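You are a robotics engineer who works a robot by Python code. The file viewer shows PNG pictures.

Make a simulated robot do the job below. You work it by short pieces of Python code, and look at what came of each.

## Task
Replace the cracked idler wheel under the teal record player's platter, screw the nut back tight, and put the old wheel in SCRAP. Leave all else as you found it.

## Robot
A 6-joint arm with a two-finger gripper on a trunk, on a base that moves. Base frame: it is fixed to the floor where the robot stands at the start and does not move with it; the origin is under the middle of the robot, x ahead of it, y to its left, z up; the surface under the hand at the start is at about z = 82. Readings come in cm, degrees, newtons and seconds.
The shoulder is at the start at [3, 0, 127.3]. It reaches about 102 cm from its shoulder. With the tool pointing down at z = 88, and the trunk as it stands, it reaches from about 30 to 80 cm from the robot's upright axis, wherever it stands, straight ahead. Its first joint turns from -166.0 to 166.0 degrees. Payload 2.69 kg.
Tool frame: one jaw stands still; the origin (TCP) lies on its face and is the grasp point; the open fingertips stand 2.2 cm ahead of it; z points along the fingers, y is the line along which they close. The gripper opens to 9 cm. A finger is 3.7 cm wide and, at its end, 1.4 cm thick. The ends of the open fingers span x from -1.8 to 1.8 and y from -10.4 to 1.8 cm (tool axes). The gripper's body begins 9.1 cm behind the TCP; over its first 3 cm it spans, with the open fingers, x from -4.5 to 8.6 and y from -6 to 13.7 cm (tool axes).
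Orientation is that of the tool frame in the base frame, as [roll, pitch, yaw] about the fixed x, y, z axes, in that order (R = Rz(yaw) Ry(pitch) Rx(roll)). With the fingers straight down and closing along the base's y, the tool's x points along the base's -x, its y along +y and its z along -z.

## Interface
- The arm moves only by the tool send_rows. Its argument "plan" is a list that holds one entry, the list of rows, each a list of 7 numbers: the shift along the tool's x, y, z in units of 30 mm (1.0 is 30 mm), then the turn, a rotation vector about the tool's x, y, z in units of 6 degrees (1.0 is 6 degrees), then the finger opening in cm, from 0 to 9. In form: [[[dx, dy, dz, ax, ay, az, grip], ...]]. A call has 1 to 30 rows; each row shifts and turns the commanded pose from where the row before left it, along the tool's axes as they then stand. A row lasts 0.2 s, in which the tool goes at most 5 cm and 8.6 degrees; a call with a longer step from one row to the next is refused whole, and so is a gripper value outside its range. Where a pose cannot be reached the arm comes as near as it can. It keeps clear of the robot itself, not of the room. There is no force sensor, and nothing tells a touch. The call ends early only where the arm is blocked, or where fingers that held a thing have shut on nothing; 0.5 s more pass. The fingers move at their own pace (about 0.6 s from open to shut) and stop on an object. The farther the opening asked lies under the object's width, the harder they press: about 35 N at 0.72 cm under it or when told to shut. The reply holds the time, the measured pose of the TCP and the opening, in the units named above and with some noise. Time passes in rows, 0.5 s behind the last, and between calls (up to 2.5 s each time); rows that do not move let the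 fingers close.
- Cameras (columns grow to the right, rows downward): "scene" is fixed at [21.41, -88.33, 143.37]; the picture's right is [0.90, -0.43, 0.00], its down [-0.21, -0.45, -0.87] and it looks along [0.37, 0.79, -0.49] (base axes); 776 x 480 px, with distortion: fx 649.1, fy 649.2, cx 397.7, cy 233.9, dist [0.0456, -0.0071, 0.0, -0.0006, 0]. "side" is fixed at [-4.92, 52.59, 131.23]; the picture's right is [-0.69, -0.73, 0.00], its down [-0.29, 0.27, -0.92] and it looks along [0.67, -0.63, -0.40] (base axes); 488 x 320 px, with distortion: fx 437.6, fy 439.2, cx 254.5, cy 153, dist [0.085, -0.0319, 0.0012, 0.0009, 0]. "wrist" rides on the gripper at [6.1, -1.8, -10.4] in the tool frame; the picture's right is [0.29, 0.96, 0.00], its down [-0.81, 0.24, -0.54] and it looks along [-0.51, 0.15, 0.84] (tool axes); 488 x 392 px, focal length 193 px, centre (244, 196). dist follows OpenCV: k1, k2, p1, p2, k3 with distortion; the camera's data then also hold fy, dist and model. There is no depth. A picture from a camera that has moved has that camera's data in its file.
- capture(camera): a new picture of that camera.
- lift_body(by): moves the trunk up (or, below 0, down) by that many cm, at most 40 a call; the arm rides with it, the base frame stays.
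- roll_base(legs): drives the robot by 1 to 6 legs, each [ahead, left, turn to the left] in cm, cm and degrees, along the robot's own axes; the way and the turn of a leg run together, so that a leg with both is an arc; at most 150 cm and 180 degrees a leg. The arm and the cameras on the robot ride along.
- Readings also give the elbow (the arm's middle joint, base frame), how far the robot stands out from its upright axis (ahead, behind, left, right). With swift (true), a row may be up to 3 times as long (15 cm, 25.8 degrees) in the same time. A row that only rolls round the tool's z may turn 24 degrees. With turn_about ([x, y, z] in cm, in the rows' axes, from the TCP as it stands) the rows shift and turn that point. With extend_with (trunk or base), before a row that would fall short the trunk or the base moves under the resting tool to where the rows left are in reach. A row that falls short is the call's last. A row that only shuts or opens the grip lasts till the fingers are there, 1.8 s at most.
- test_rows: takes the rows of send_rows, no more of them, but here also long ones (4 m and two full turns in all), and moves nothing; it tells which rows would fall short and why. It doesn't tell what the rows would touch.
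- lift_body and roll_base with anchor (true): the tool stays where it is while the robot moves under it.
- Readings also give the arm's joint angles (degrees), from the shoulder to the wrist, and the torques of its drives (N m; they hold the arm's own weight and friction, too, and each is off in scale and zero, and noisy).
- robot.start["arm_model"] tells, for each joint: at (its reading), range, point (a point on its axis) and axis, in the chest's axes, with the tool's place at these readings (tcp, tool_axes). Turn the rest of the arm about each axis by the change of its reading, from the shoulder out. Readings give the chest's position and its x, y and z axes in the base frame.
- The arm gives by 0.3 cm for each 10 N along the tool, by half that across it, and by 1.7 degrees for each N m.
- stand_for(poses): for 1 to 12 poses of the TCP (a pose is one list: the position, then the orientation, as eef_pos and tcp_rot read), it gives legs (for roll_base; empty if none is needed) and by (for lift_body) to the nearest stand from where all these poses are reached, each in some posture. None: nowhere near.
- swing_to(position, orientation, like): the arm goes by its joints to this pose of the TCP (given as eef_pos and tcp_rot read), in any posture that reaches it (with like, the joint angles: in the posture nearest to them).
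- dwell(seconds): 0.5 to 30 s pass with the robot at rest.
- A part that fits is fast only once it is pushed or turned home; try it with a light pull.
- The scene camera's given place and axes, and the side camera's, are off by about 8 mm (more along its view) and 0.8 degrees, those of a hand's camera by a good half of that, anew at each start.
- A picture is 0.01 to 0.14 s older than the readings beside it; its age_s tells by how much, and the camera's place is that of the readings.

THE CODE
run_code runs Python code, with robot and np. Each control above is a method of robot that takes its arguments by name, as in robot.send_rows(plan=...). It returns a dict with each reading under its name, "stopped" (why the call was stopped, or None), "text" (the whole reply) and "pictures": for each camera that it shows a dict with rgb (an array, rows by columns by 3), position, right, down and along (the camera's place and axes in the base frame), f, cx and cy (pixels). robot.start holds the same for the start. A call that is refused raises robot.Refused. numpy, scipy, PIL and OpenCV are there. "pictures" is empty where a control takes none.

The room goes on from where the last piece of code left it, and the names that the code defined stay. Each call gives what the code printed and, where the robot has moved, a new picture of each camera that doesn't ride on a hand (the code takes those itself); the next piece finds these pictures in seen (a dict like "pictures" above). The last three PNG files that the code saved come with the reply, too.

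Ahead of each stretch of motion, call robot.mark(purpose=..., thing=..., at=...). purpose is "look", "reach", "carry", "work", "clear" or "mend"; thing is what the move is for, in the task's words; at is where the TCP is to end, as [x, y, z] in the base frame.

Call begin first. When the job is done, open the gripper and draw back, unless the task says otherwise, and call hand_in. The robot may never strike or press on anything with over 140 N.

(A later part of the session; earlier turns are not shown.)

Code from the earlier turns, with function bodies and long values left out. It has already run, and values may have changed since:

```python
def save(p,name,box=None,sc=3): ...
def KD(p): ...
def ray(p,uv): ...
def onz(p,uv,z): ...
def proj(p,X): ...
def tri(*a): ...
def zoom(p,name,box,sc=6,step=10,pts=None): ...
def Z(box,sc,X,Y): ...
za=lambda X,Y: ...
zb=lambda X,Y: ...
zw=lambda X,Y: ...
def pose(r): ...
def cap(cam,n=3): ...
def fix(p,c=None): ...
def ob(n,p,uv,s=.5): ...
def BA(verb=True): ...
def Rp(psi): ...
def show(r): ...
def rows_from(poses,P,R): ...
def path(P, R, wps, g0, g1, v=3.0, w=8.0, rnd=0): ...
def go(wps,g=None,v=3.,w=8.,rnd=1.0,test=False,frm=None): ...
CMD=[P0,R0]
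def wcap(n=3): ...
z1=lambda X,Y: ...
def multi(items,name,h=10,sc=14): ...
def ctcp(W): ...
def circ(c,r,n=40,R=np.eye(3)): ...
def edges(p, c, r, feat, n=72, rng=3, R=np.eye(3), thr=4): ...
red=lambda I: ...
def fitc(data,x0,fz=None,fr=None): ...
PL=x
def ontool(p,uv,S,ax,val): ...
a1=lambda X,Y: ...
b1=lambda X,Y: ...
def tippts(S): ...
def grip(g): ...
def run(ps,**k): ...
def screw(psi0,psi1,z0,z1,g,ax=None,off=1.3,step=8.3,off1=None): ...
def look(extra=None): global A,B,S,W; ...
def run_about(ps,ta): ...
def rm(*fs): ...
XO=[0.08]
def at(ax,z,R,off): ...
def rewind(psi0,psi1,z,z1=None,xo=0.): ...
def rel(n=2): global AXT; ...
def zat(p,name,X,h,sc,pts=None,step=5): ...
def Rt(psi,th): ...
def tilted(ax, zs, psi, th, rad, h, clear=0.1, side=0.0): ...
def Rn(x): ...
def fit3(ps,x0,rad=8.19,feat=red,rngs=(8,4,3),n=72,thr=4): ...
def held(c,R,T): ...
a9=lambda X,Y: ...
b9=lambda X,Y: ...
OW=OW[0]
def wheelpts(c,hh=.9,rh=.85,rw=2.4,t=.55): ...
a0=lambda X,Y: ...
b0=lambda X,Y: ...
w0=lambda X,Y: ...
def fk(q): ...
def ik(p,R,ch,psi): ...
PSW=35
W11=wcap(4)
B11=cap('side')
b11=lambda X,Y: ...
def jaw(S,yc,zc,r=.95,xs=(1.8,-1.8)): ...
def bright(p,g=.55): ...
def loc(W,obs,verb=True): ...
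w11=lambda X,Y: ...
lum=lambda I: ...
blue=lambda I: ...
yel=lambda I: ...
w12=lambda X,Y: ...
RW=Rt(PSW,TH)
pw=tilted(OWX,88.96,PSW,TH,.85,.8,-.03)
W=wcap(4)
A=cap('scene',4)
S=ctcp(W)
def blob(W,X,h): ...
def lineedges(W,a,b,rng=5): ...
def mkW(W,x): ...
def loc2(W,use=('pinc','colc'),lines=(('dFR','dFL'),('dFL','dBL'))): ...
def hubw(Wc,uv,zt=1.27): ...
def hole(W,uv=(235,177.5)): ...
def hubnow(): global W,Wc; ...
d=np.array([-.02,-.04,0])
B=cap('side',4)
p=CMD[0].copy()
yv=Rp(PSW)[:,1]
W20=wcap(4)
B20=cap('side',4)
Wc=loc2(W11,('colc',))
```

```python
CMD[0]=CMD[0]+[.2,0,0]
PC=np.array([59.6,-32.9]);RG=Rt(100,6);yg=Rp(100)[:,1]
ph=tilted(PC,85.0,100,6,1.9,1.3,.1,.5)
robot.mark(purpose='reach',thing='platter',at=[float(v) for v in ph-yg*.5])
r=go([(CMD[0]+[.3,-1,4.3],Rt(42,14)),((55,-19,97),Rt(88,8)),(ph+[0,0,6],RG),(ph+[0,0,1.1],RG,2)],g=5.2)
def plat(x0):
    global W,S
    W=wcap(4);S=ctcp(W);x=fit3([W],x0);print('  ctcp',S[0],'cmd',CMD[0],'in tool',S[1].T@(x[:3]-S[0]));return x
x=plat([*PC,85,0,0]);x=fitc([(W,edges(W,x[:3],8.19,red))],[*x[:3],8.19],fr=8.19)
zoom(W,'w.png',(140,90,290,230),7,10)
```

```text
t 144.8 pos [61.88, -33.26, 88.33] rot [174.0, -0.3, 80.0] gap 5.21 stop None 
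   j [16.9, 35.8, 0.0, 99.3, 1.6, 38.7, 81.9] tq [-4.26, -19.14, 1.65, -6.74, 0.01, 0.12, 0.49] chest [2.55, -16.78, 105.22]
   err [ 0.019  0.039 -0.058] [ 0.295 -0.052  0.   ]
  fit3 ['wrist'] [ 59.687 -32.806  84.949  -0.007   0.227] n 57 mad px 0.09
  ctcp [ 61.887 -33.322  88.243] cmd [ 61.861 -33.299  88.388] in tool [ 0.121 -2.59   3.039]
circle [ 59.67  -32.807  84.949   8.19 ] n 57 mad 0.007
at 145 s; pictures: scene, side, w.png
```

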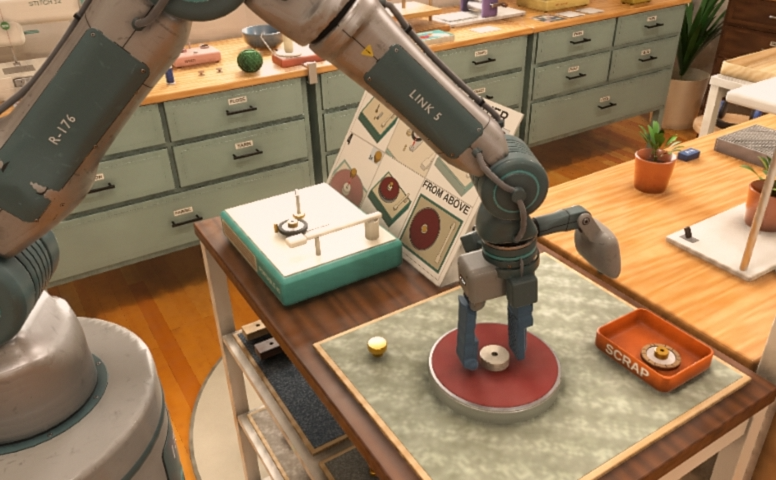

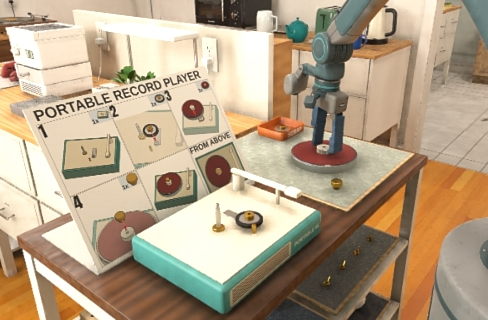

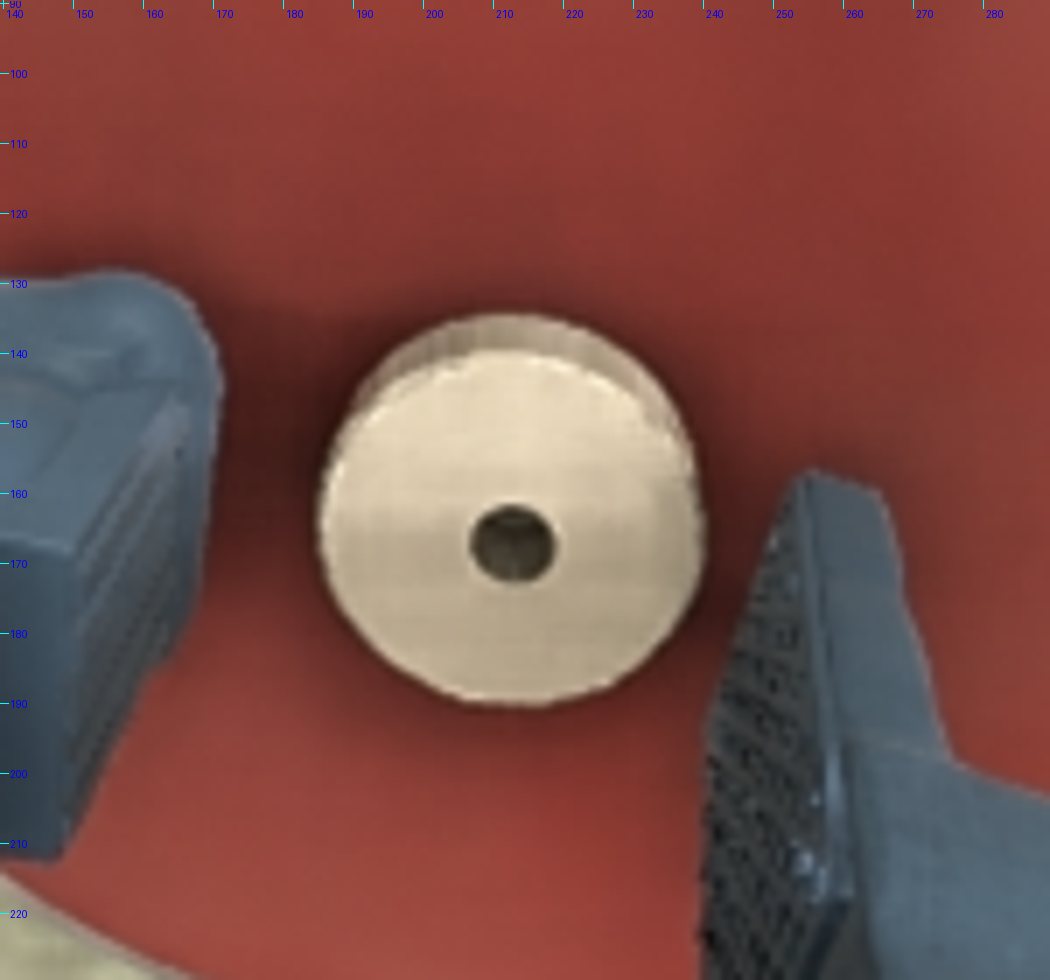

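```python
CMD[0]=S[0].copy();PC=x[:3].copy()
pg=held(PC,RG,np.array([0,-2.02,2.17]))
r=run([(pg+yg*.3+[0,0,.45],RG,4.7),(pg+yg*.12+[0,0,.1],RG,4.4),(pg,RG,4.4),(pg,RG,2.8)])
x=plat([*PC,0,0]);HT=S[1].T@(x[:3]-S[0])
assert 3.6<r['finger_gap']<3.9
robot.mark(purpose='carry',thing='platter',at=[float(v) for v in held(PL[:3],Rt(80,6),HT)])
r=run([(pg+[0,0,dz],RG,2.8) for dz in(.4,1.3,2.8)])
x=plat([*(PC+[0,0,2.6]),0,0]);HT=S[1].T@(x[:3]-S[0]);zoom(W,'w.png',(140,90,290,230),7,10)
```

```text
t 146.4 pos [61.37, -33.05, 87.38] rot [174.2, -0.2, 80.1] gap 3.79 stop None 
   j [16.8, 36.0, 0.0, 100.5, 1.4, 37.5, 82.1] tq [-2.41, -19.09, 1.57, -5.51, -0.26, 0.4, 0.49] chest [2.55, -16.77, 105.22]
   err [-0.055  0.067  0.061] [0.232 0.162 0.1  ]
  fit3 ['wrist'] [ 59.571 -32.795  84.958  -0.01    0.085] n 57 mad px 0.06
  ctcp [ 61.353 -33.068  87.381] cmd [ 61.425 -33.117  87.319] in tool [-0.037 -2.038  2.229]
t 147.5 pos [61.2, -33.08, 90.2] rot [173.7, -0.1, 80.2] gap 3.79 stop None 
   j [16.8, 33.2, 0.0, 100.4, 1.4, 40.0, 82.1] tq [-2.85, -19.55, 1.12, -7.11, -0.15, 0.55, 0.42] chest [2.56, -16.78, 105.21]
   err [-0.225  0.037  0.081] [ 0.047 -0.313  0.2  ]
  fit3 ['wrist'] [ 59.518 -32.835  87.831  -0.101  -0.21 ] n 57 mad px 0.07
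  ctcp [ 61.283 -33.106  90.269] cmd [ 61.425 -33.117  90.119] in tool [-0.034 -2.036  2.233]
at 147 s; pictures: scene, side, w.png
```

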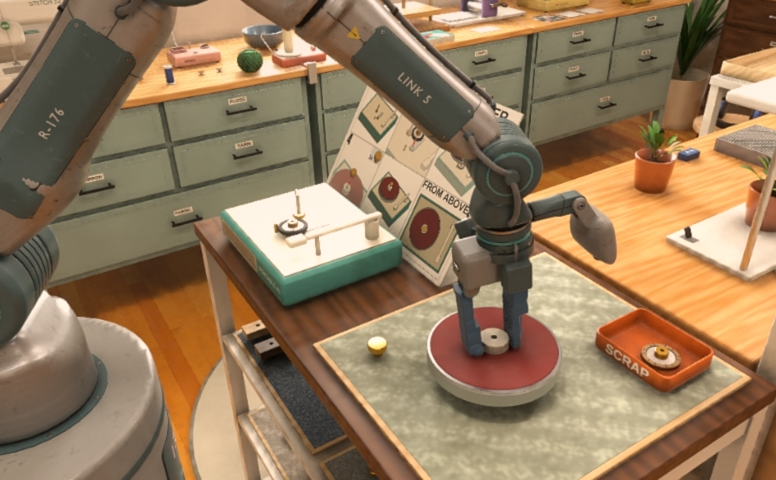

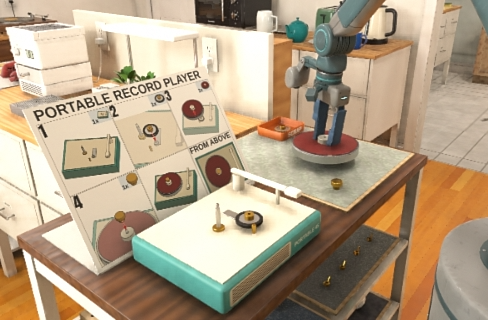

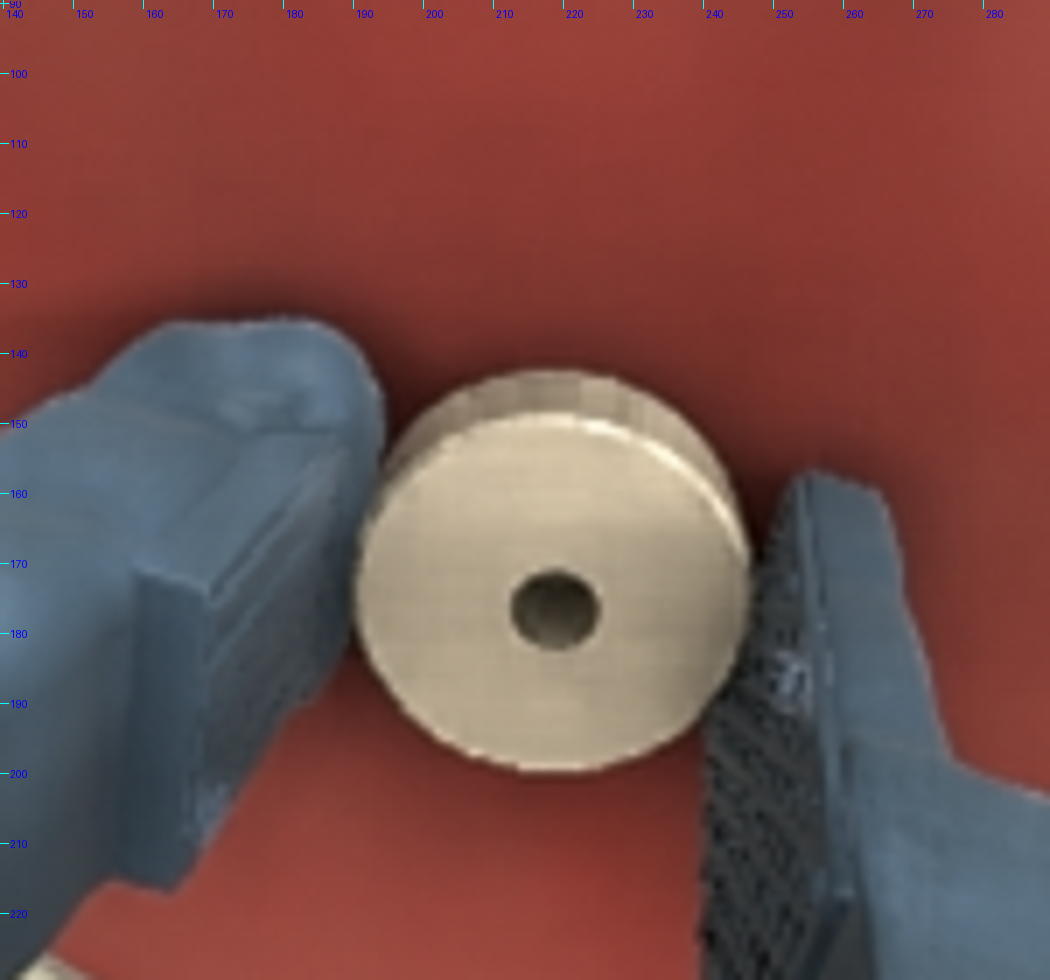

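```python
RI=Rt(80,6);SP=np.array([47.365,12.48])
r=go([(held([58,-30,94],RG,HT),RG),(held([50,-11,98.5],Rt(90,6),HT),Rt(90,6)),(held([*SP,98.5],RI,HT),RI),(held([*SP,96.2],RI,HT),RI,1.1)],v=2.7,rnd=1.2)
def platw(z):
    global A,B
    A=cap('scene',4);B=cap('side',4);xx=fit3([A,B],[*SP,z,0,0]);plat(xx);print('  off',xx[:2]-SP);return xx
x=platw(96.2)
pts=np.vstack([circ(x[:3],8.19,R=Rn(x)),[[*SP,z] for z in(88,92.9,x[2]+1.3)]])
zoom(A,'a.png',(225,125,365,255),7,10,proj(fix(A),pts));zoom(B,'b.png',(150,140,290,260),7,10,proj(fix(B),pts))
```

```text
t 153.2 pos [49.1, 12.86, 98.89] rot [174.2, -0.1, 100.0] gap 3.79 stop None 
   j [-35.0, 20.4, 0.0, 106.3, -3.2, 47.8, 117.2] tq [-3.78, -17.26, 0.87, -7.27, -0.36, 0.2, 0.43] chest [2.59, -16.5, 105.34]
   err [-0.023  0.035  0.257] [0.064 0.214 0.   ]
  fit3 ['scene', 'side'] [47.182 12.627 96.373 -0.564  0.188] n 125 mad px 0.17
  fit3 ['wrist'] [47.174 12.526 96.419 -0.359 -0.182] n 57 mad px 0.09
  ctcp [48.959 12.86  98.868] cmd [49.123 12.825 98.633] in tool [-0.017 -2.055  2.251]
  off [-0.183  0.147]
at 153 s; pictures: scene, side, a.png, b.png
```

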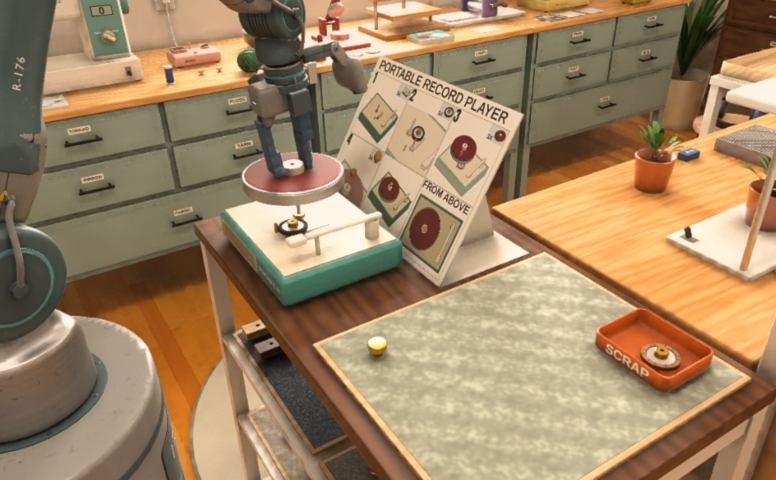

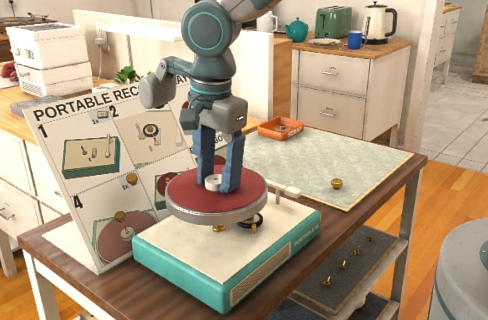

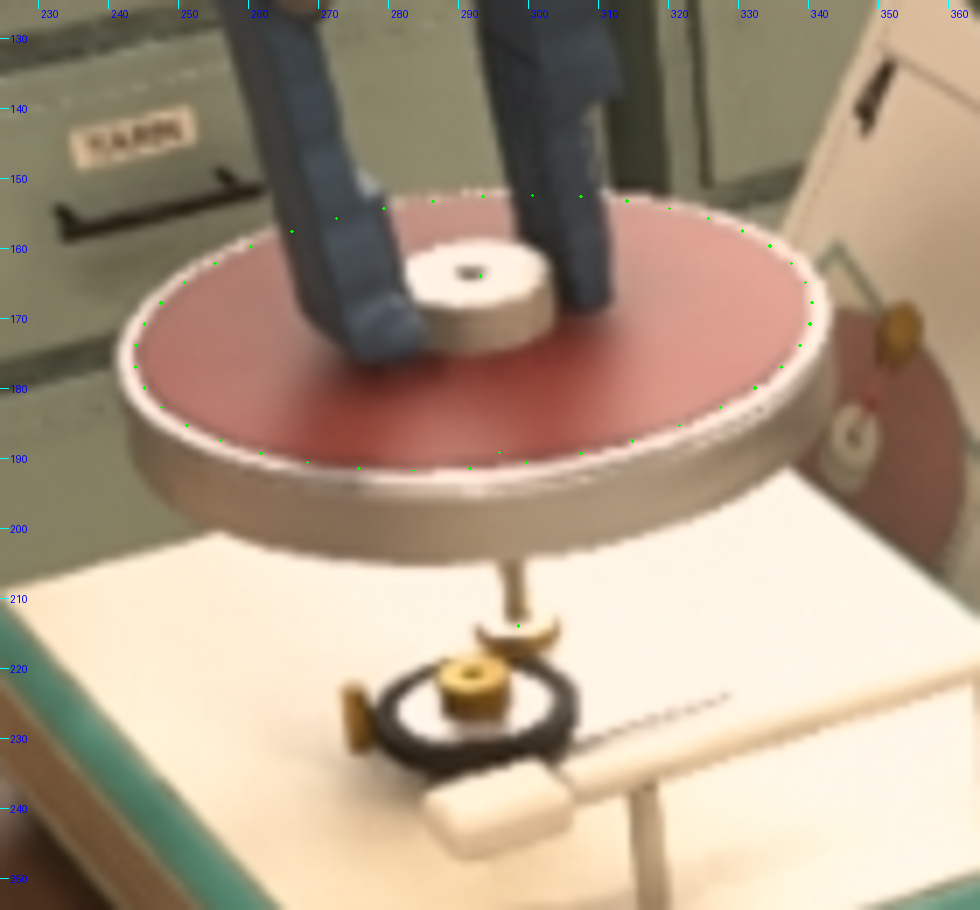

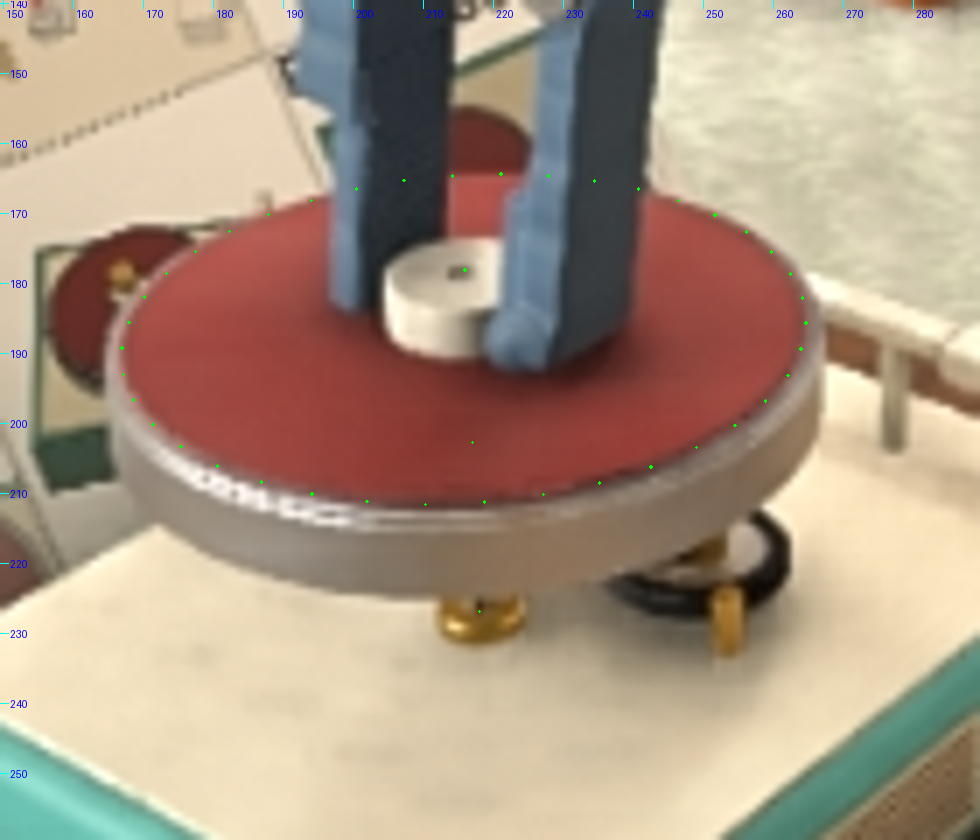

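```python
p=CMD[0].copy();d=np.array([.16,-.14,0])
r=run([(p+d+[0,0,-.3],RI,2.8),(p+d+[0,0,-.65],RI,2.8)]);x=platw(95.7)
if np.linalg.norm(x[:2]-SP)<.12:
    p=CMD[0].copy();d=np.array([*(SP-x[:2])*.8,0])
    r=run([(p+d+[0,0,-dz],RI,2.8) for dz in(.15,.45,.75,1.05)]);x=platw(x[2]-1)
```

```text
t 153.9 pos [49.18, 12.73, 98.12] rot [174.2, -0.1, 100.0] gap 3.79 stop None 
   j [-34.8, 21.0, 0.0, 106.6, -3.2, 47.0, 117.0] tq [-3.75, -17.27, 1.31, -6.62, -0.34, 0.14, 0.68] chest [2.6, -16.49, 105.34]
   err [-0.103  0.045  0.137] [0.064 0.214 0.   ]
  fit3 ['scene', 'side'] [47.357 12.452 95.723 -0.634  0.252] n 126 mad px 0.17
  fit3 ['wrist'] [47.353 12.349 95.821 -0.238 -0.185] n 57 mad px 0.07
  ctcp [49.137 12.681 98.271] cmd [49.283 12.685 97.983] in tool [-0.019 -2.055  2.253]
  off [-0.008 -0.028]
t 155.0 pos [49.2, 12.81, 97.11] rot [174.2, -0.1, 100.0] gap 3.79 stop None 
   j [-34.8, 21.8, 0.0, 107.3, -3.3, 45.5, 117.1] tq [-3.17, -16.8, 1.45, -7.9, -0.17, 0.42, 0.55] chest [2.6, -16.49, 105.34]
   err [-0.09   0.103  0.177] [0.064 0.214 0.   ]
  fit3 ['scene', 'side'] [47.327 12.469 94.594 -0.717  0.247] n 127 mad px 0.21
  fit3 ['wrist'] [47.401 12.38  94.786 -0.203 -0.19 ] n 57 mad px 0.07
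  ctcp [49.187 12.713 97.232] cmd [49.29  12.707 96.933] in tool [-0.022 -2.056  2.249]
  off [-0.038 -0.011]
at 155 s; pictures: scene, side
```

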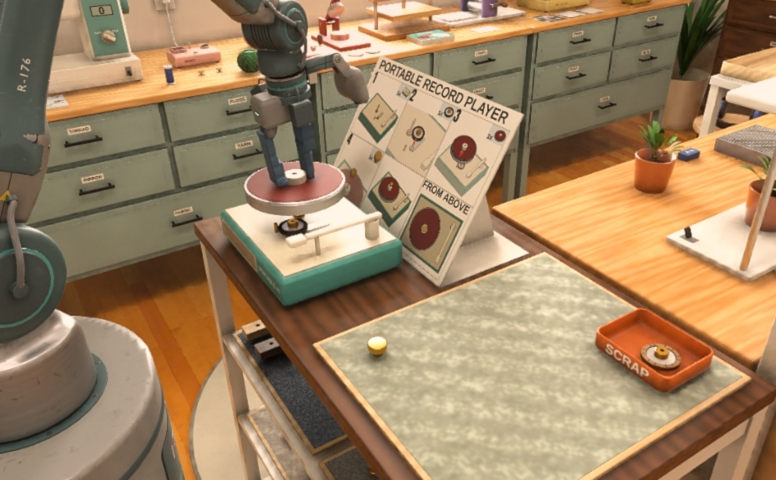

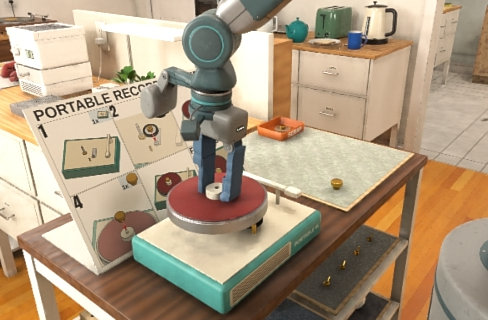

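```python
p=CMD[0].copy();d=np.array([.03,0,0])
r=run([(p+d+[0,0,-dz],RI,2.8) for dz in(.25,.5,.8)]);x=platw(93.8)
if x[2]<93.95:
    p=CMD[0].copy();d=np.array([*(SP-x[:2])*.5,0])
    r=run([(p+d+[0,0,-dz],RI,2.8) for dz in(.4,.9,1.4,1.9,2.3)]);x=platw(91.5)
zoom(W,'w.png',(140,90,290,230),7,10)
```

```text
t 155.9 pos [49.36, 12.88, 96.77] rot [174.3, -0.1, 100.0] gap 3.79 stop None 
   j [-34.7, 22.4, 0.0, 107.1, -3.2, 45.1, 116.9] tq [-3.06, -14.24, 1.25, -5.07, 0.06, 0.44, 0.43] chest [2.57, -16.53, 105.36]
   err [0.04  0.173 0.637] [0.046 0.313 0.   ]
  fit3 ['scene', 'side'] [47.523 12.504 94.219 -0.719  0.272] n 127 mad px 0.15
  fit3 ['wrist'] [47.541 12.395 94.37  -0.349 -0.02 ] n 57 mad px 0.1
  ctcp [49.331 12.728 96.813] cmd [49.32  12.707 96.133] in tool [-0.018 -2.054  2.251]
  off [0.158 0.024]
at 156 s; pictures: scene, side, w.png
```

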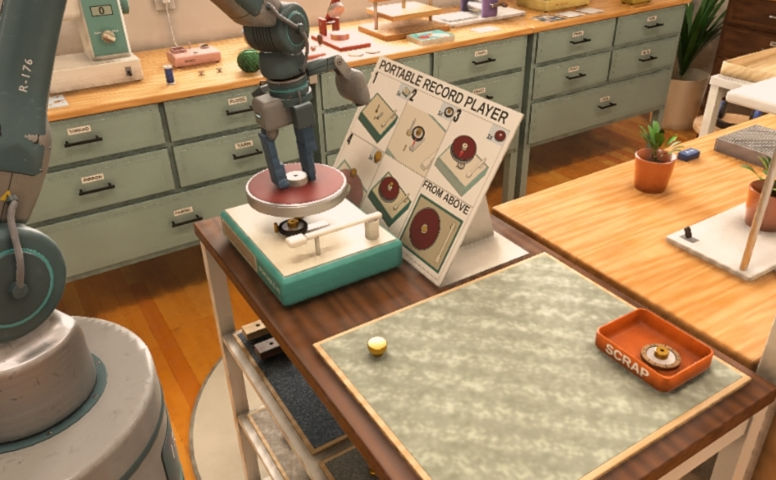

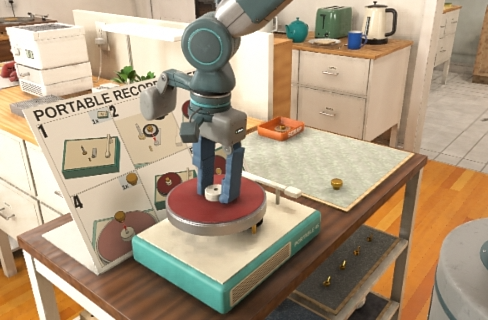

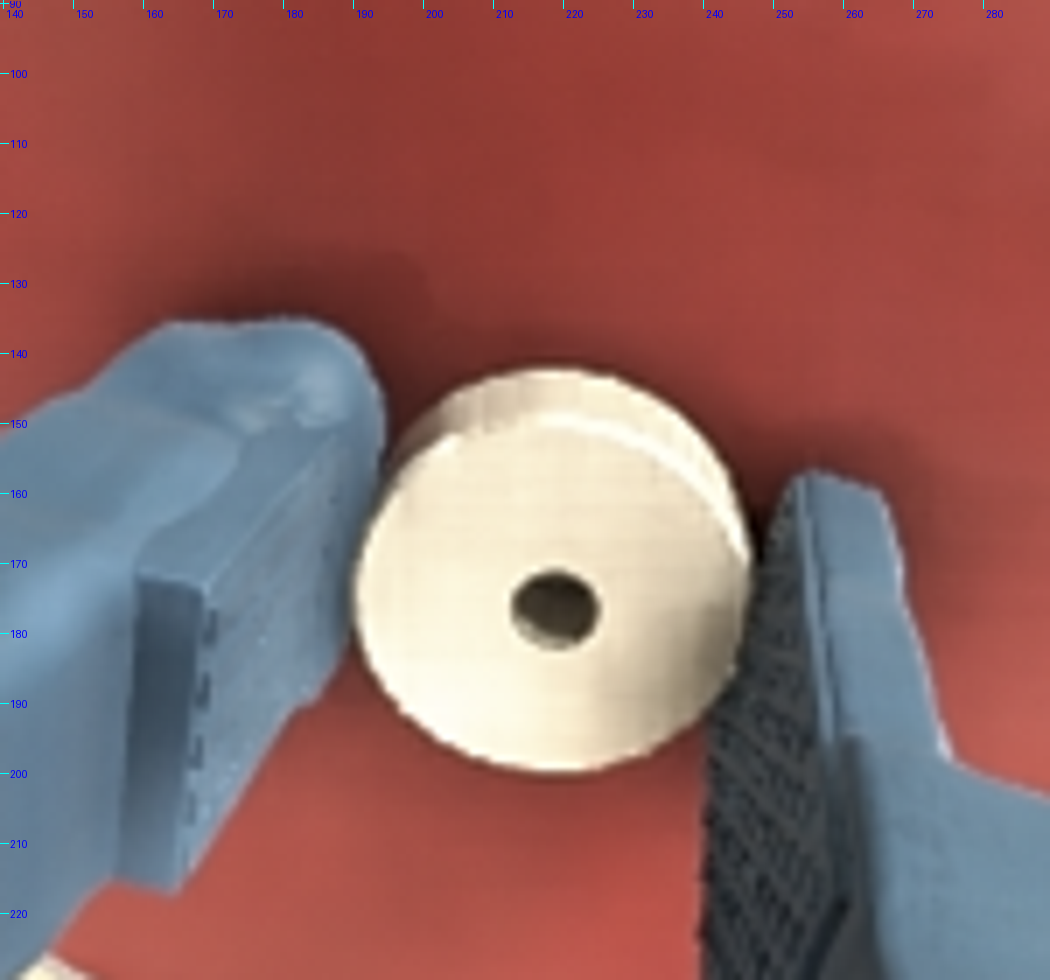

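```python
p=CMD[0].copy();d=np.array([-.16,-.03,0])
r=run([(p+d*.5+[0,0,.35],RI,2.8),(p+d+[0,0,.4],RI,2.8),(p+d+[0,0,.2],RI,2.8)]);x=platw(94.1)
```

```text
t 156.9 pos [49.17, 12.73, 96.47] rot [174.2, -0.2, 100.0] gap 3.79 stop None 
   j [-34.8, 22.1, 0.0, 107.8, -3.3, 44.6, 117.1] tq [-3.65, -16.29, 1.4, -7.26, -0.11, 0.42, 0.49] chest [2.61, -16.49, 105.34]
   err [0.01  0.053 0.137] [0.162 0.232 0.   ]
  fit3 ['scene', 'side'] [47.333 12.417 94.063 -0.55   0.203] n 128 mad px 0.15
  fit3 ['wrist'] [47.353 12.384 94.147  0.003 -0.103] n 57 mad px 0.08
  ctcp [49.131 12.708 96.594] cmd [49.16  12.677 96.333] in tool [-0.016 -2.048  2.249]
  off [-0.032 -0.063]
at 157 s; pictures: scene, side
```

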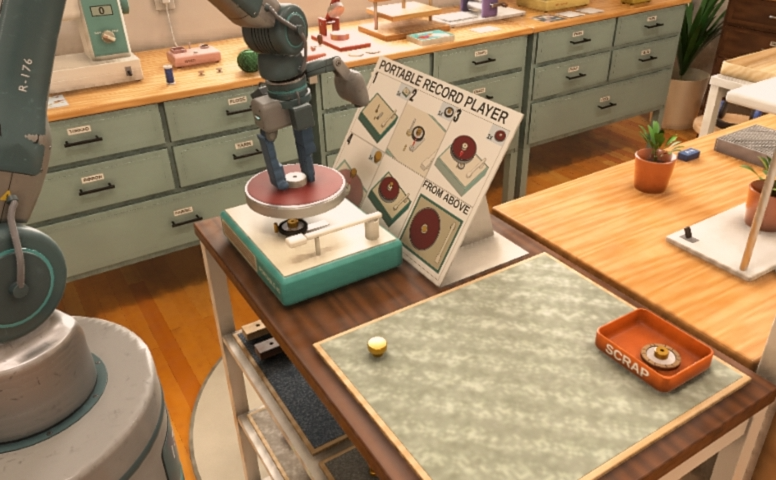

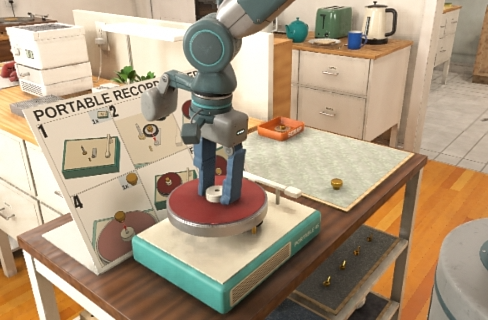

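```python
p=CMD[0].copy();d=np.array([0,.02,0])
r=run([(p+d+[0,0,-dz],RI,2.8) for dz in(.3,.7)]);x=platw(93.4)
if x[2]<93.55:
    p=CMD[0].copy()
    r=run([(p+[0,0,-dz],RI,2.8) for dz in(.4,.9,1.4,1.8,2.1,2.35)]);x=platw(91.1)
zoom(W,'w.png',(140,90,290,230),7,10)
```

```text
t 157.5 pos [49.19, 12.78, 95.85] rot [174.3, 0.0, 100.0] gap 3.79 stop None 
   j [-34.9, 22.8, 0.0, 108.0, -3.5, 43.8, 117.4] tq [-4.61, -18.46, 0.95, -8.06, -0.07, 0.27, 0.55] chest [2.62, -16.5, 105.34]
   err [0.03  0.083 0.217] [-0.052  0.295 -0.   ]
  fit3 ['scene', 'side'] [47.313 12.504 93.332 -0.965 -0.   ] n 128 mad px 0.13
  fit3 ['wrist'] [47.463 12.464 93.51  -0.628 -0.329] n 57 mad px 0.06
  ctcp [49.237 12.803 95.959] cmd [49.16  12.697 95.633] in tool [-0.025 -2.048  2.252]
  off [-0.052  0.024]
t 159.0 pos [49.29, 12.7, 93.48] rot [174.2, -0.1, 100.0] gap 3.79 stop None 
   j [-34.9, 24.7, 0.0, 109.3, -3.7, 40.6, 117.6] tq [-4.73, -16.51, 1.69, -6.38, 0.24, 0.57, 0.45] chest [2.64, -16.49, 105.34]
   err [0.13  0.003 0.197] [0.064 0.214 0.   ]
  fit3 ['scene', 'side'] [47.323 12.478 90.973 -1.003 -0.093] n 129 mad px 0.17
  fit3 ['wrist'] [47.287 12.334 91.045 -0.637 -0.329] n 57 mad px 0.07
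  ctcp [49.063 12.675 93.488] cmd [49.16  12.697 93.283] in tool [-0.028 -2.047  2.246]
  off [-0.042 -0.002]
at 159 s; pictures: scene, side, w.png
```

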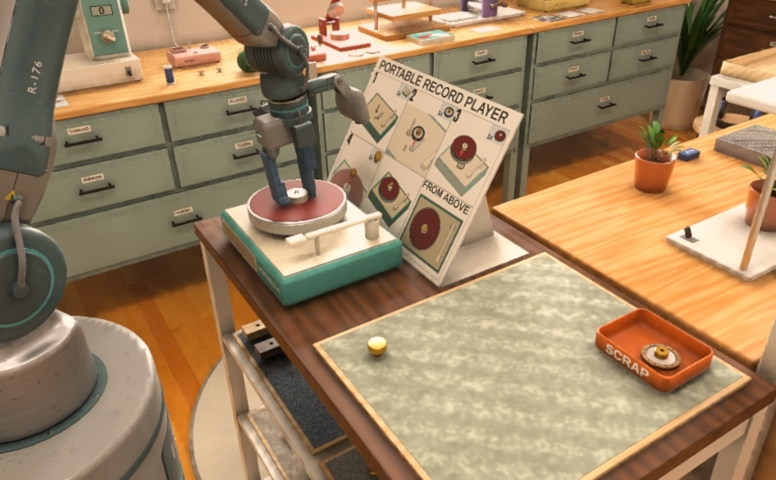

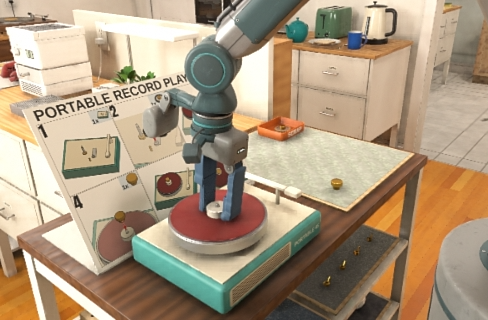

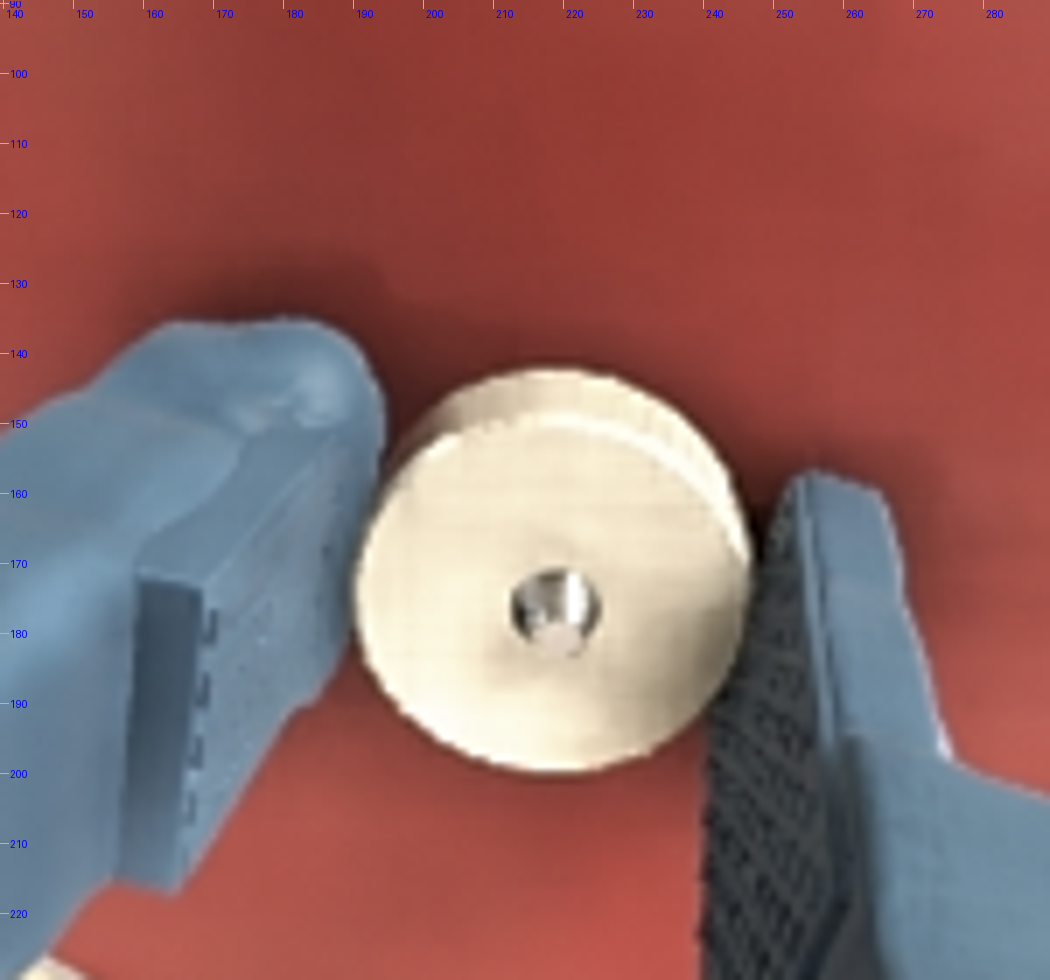

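```python
robot.mark(purpose='work',thing='platter',at=[float(v) for v in held(PL[:3],RI,HT)])
p=CMD[0].copy()
r=run([(p+[0,0,-dz],RI,2.8) for dz in(.25,.5,.75,.95)]);x=platw(90.55)
zoom(W,'w.png',(140,90,290,230),7,10)
```

```text
t 160.0 pos [49.19, 12.73, 92.97] rot [174.3, -0.2, 100.0] gap 3.73 stop None 
   j [-34.7, 25.2, 0.0, 109.4, -3.4, 40.0, 117.4] tq [-4.15, -13.2, 1.02, -3.96, 0.25, 0.9, 0.49] chest [2.58, -16.54, 105.36]
   err [0.03  0.033 0.637] [0.145 0.33  0.001]
  fit3 ['scene', 'side'] [47.324 12.467 90.51  -0.653  0.023] n 130 mad px 0.17
  fit3 ['wrist'] [47.233 12.351 90.638 -0.306 -0.219] n 57 mad px 0.06
  ctcp [49.011 12.685 93.078] cmd [49.16  12.697 92.333] in tool [-0.024 -2.044  2.246]
  off [-0.041 -0.013]
at 160 s; pictures: scene, side, w.png
```

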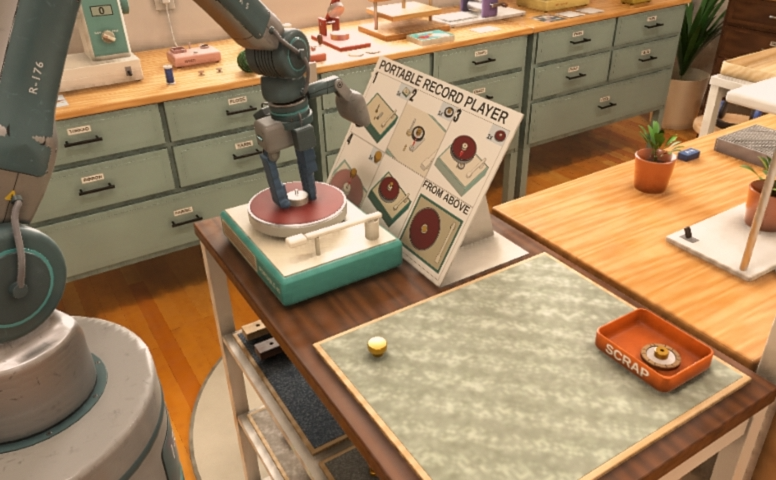

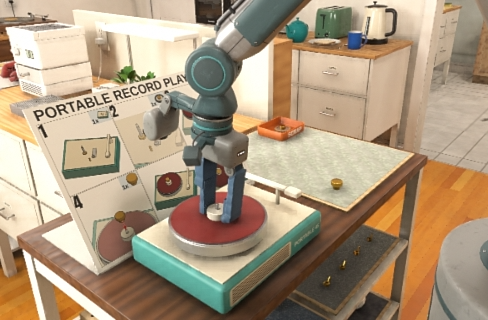

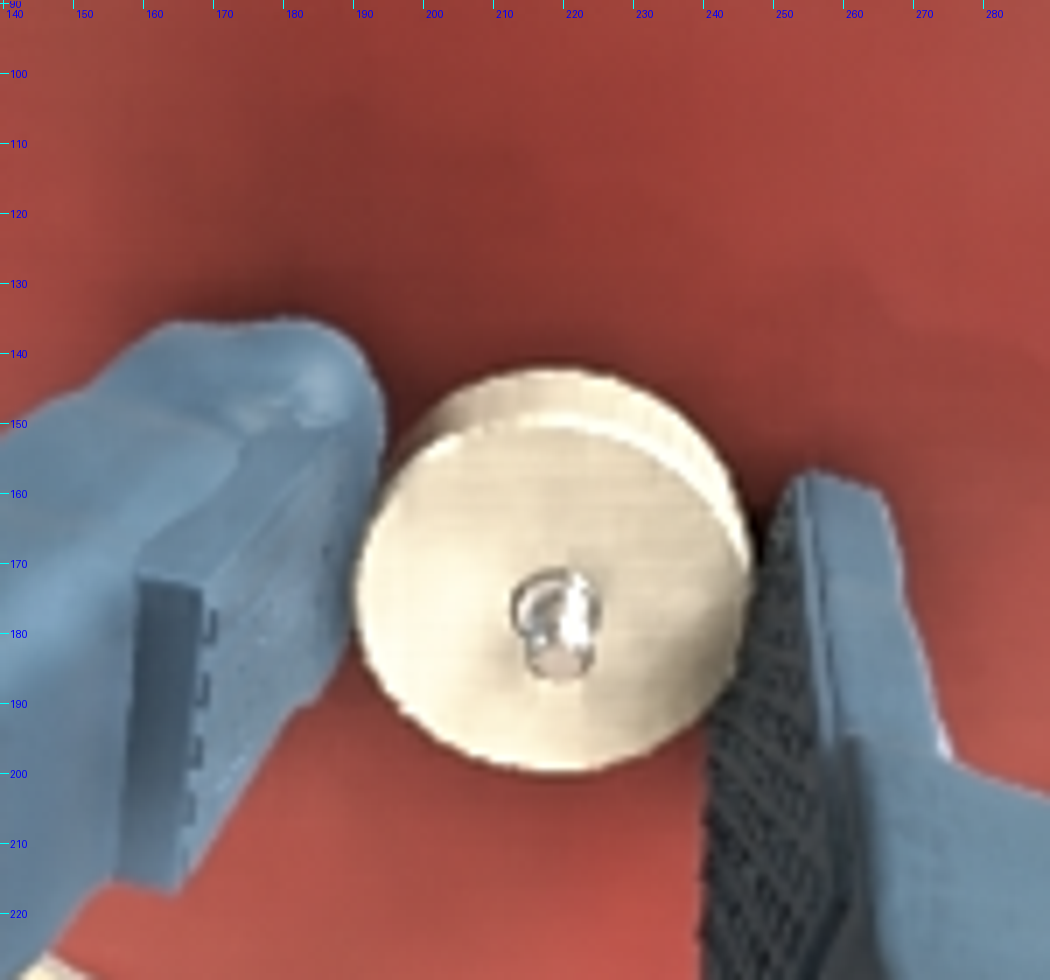

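```python
p=CMD[0].copy()+[0,0,.55];yi=Rp(80)[:,1]
robot.mark(purpose='clear',thing='platter',at=[float(v) for v in p+[0,0,3]])
r=run([(p,RI,2.8),(p,RI,4.6),(p+yi*.2+[0,0,.6],RI,4.6),(p+yi*.3+[0,0,1.8],RI,4.6),(p+yi*.3+[0,0,3.2],RI,4.6)])
x=platw(90.52);W21=W;A21=A;B21=B
NQ=tri((fix(A),Z((354,325),18,416,323)),(fix(B),(336.7,181.6)));print('nut',NQ)
zoom(W,'w.png',(170,110,260,200),10,10);zat(B,'b.png',NQ[0],14,25,[NQ[0]])
CMD[0]=CMD[0]+[0,0,.2]
NQ=np.array([47.5,-22.3,84.62]);XO[0]=0
robot.mark(purpose='reach',thing='nut',at=[float(v) for v in at(NQ,85.05,Rp(-60),1.3)])
r=go([(CMD[0]+[0,-3,2],Rt(66,5)),((47,-13,97),Rp(-5)),(at(NQ,91,Rp(-60),1.8),Rp(-60)),(at(NQ,87.2,Rp(-60),1.8),Rp(-60),2)],g=3.9)
W22=wcap(4);A22=cap('scene');B22=cap('side');S22=ctcp(W22);print(S22[0],CMD[0])
zoom(W22,'w2.png',(170,110,280,220),9,10,proj(fix(W22),circ(NQ,1.3)))
```

```text
t 161.9 pos [49.47, 12.82, 96.18] rot [174.0, 0.2, 100.0] gap 4.64 stop None 
   j [-34.8, 22.9, 0.0, 107.4, -3.9, 44.3, 117.5] tq [-3.64, -15.85, 0.8, -7.08, -0.13, 0.35, 0.55] chest [2.57, -16.51, 105.35]
   err [0.015 0.07  0.097] [-0.197 -0.035 -0.   ]
  fit3 ['scene', 'side'] [47.319 12.47  90.525 -0.46   0.17 ] n 137 mad px 0.19
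  fit3 ['wrist'] [47.361 12.468 90.381  0.018 -0.246] n 58 mad px 0.08
  ctcp [49.464 12.844 96.014] cmd [49.455 12.75  96.083] in tool [ 0.022 -2.72   5.375]
  off [-0.046 -0.01 ]
nut (array([ 47.36, -22.22,  84.45]), [0.08, 0.08])
b.png (np.int64(322), np.int64(167)) 25
t 167.1 pos [45.86, -21.49, 87.03] rot [180.0, -0.2, -120.2] gap 3.83 stop None 
   j [6.7, 21.7, 0.0, 128.5, -0.2, 29.8, -66.2] tq [-3.09, -13.99, 1.13, -5.1, -0.27, 0.46, 0.66] chest [2.64, -16.7, 105.28]
   err [-0.081 -0.09  -0.17 ] [-0.173  0.1   -0.2  ]
[ 45.832 -21.439  87.056] [ 45.941 -21.4    87.2  ]
at 167 s; pictures: scene, side, w.png, b.png, w2.png
```

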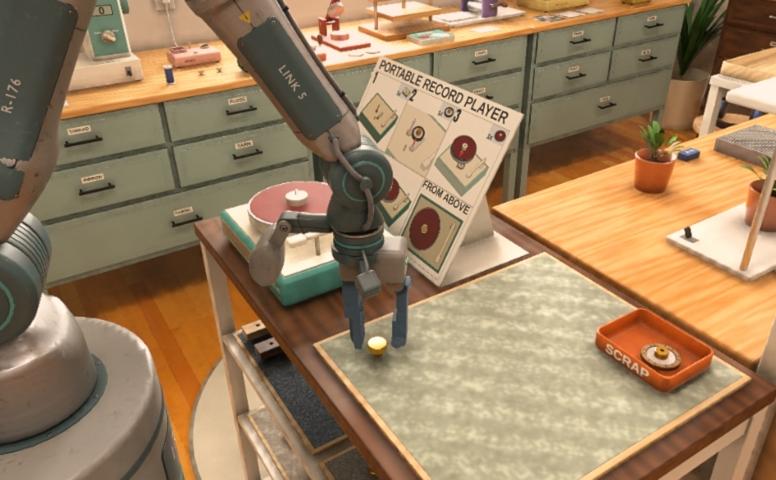

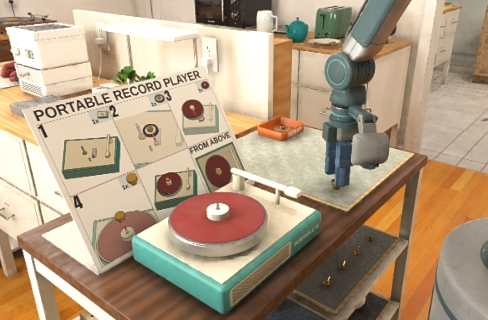

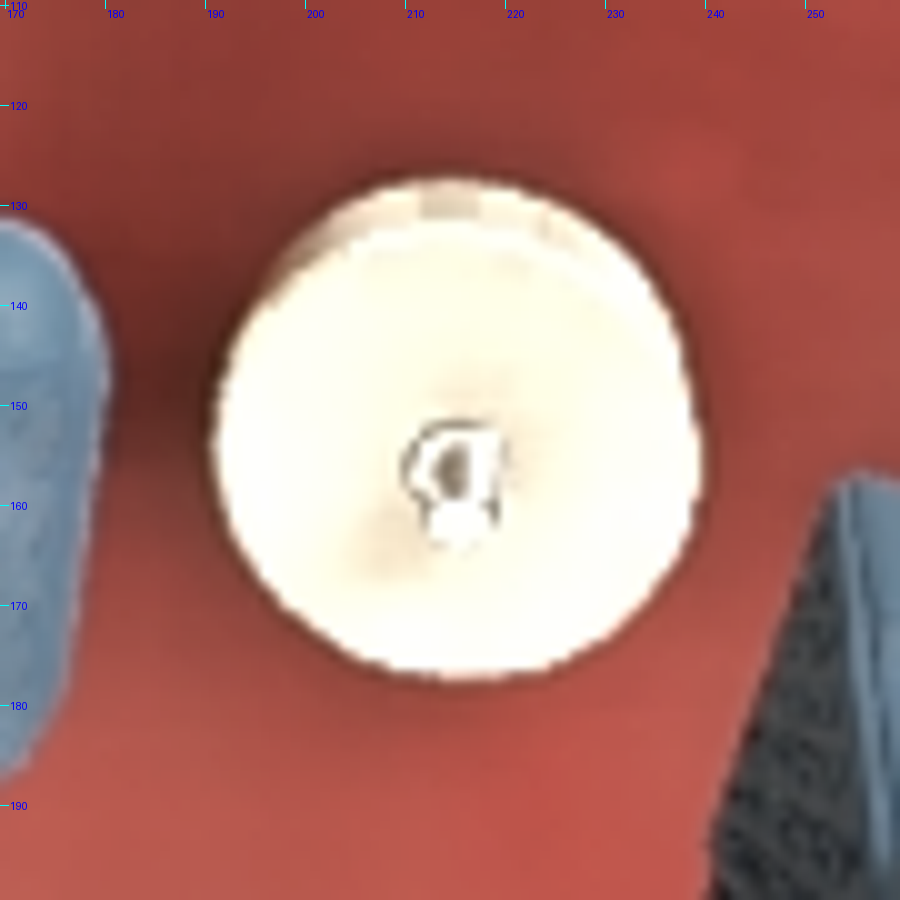

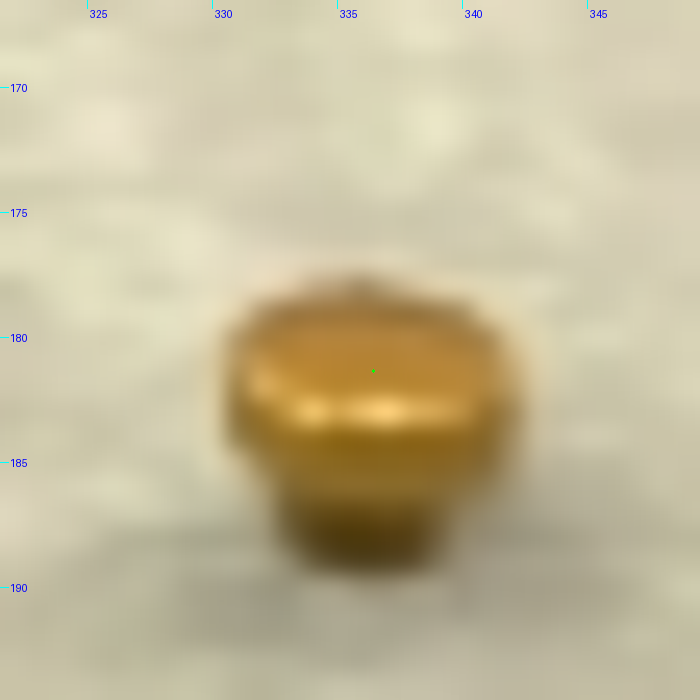

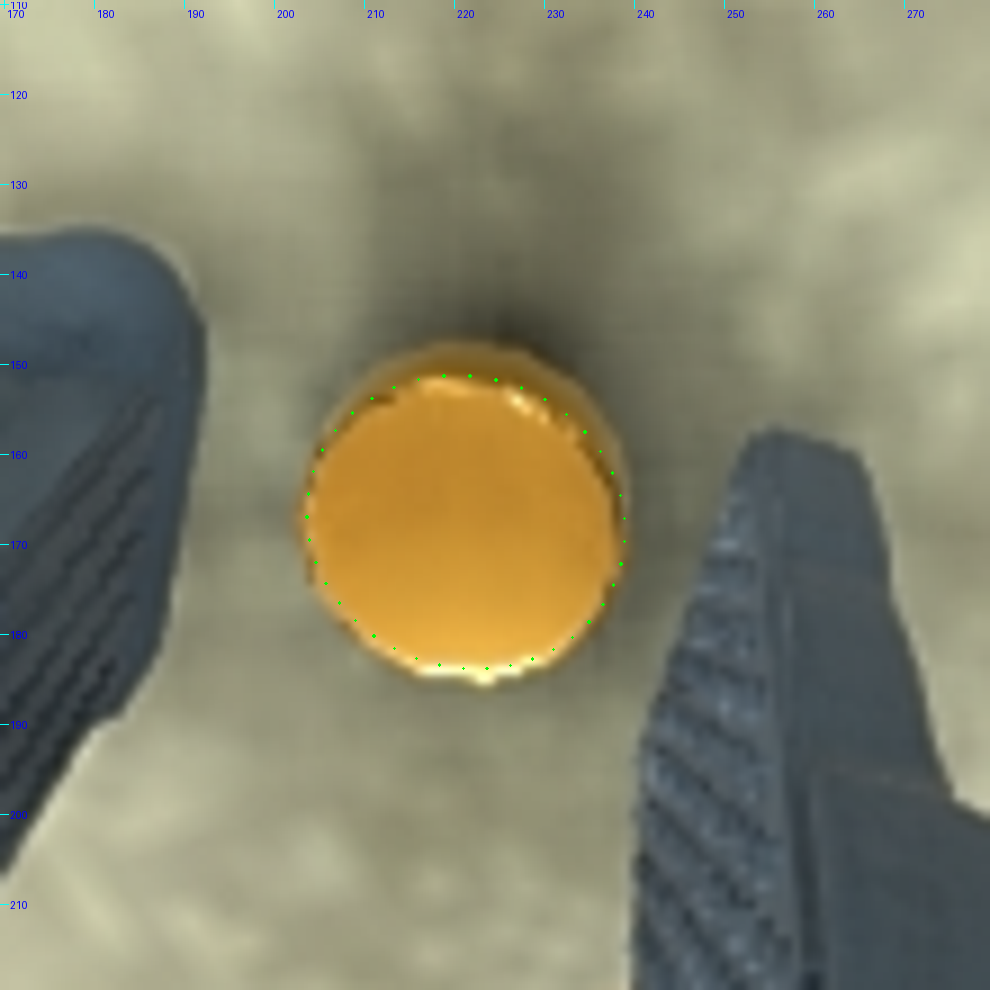

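```python
NQ=onz(fix(W22),(220.8,168.2),84.68);print(NQ);CMD[0]=S22[0].copy();R6=Rp(-60)
r=run([(at(NQ,86.4,R6,1.75),R6,3.6),(at(NQ,85.7,R6,1.65),R6,3.3),(at(NQ,85.2,R6,1.5),R6,3.3),(at(NQ,85.06,R6,1.38),R6,3.3)])
W=wcap(4);A=cap('scene');S=ctcp(W);print(S[0],CMD[0],S[1].T@(NQ-S[0]))
zoom(W,'w.png',(170,130,280,230),9,10,proj(fix(W),circ(S[0]+S[1]@[0,-1.33,.4],1.3)));zat(bright(A),'a.png',NQ,26,17,tippts(S))
```

```text
[ 47.522 -22.342  84.68 ]
t 168.2 pos [46.36, -21.67, 85.1] rot [179.9, -0.2, -119.7] gap 3.32 stop None 
   j [6.9, 24.7, 0.0, 128.1, -0.2, 27.3, -66.9] tq [-3.36, -14.56, 0.78, -3.85, -0.1, 0.27, 0.51] chest [2.65, -16.72, 105.28]
   err [ 0.033 -0.018  0.04 ] [-0.124  0.186  0.3  ]
[ 46.29  -21.558  85.126] [ 46.327 -21.652  85.06 ] [ 0.07  -1.459  0.443]
a.png (np.int64(351), np.int64(315)) 17
at 168 s; pictures: scene, side, w.png, a.png
```

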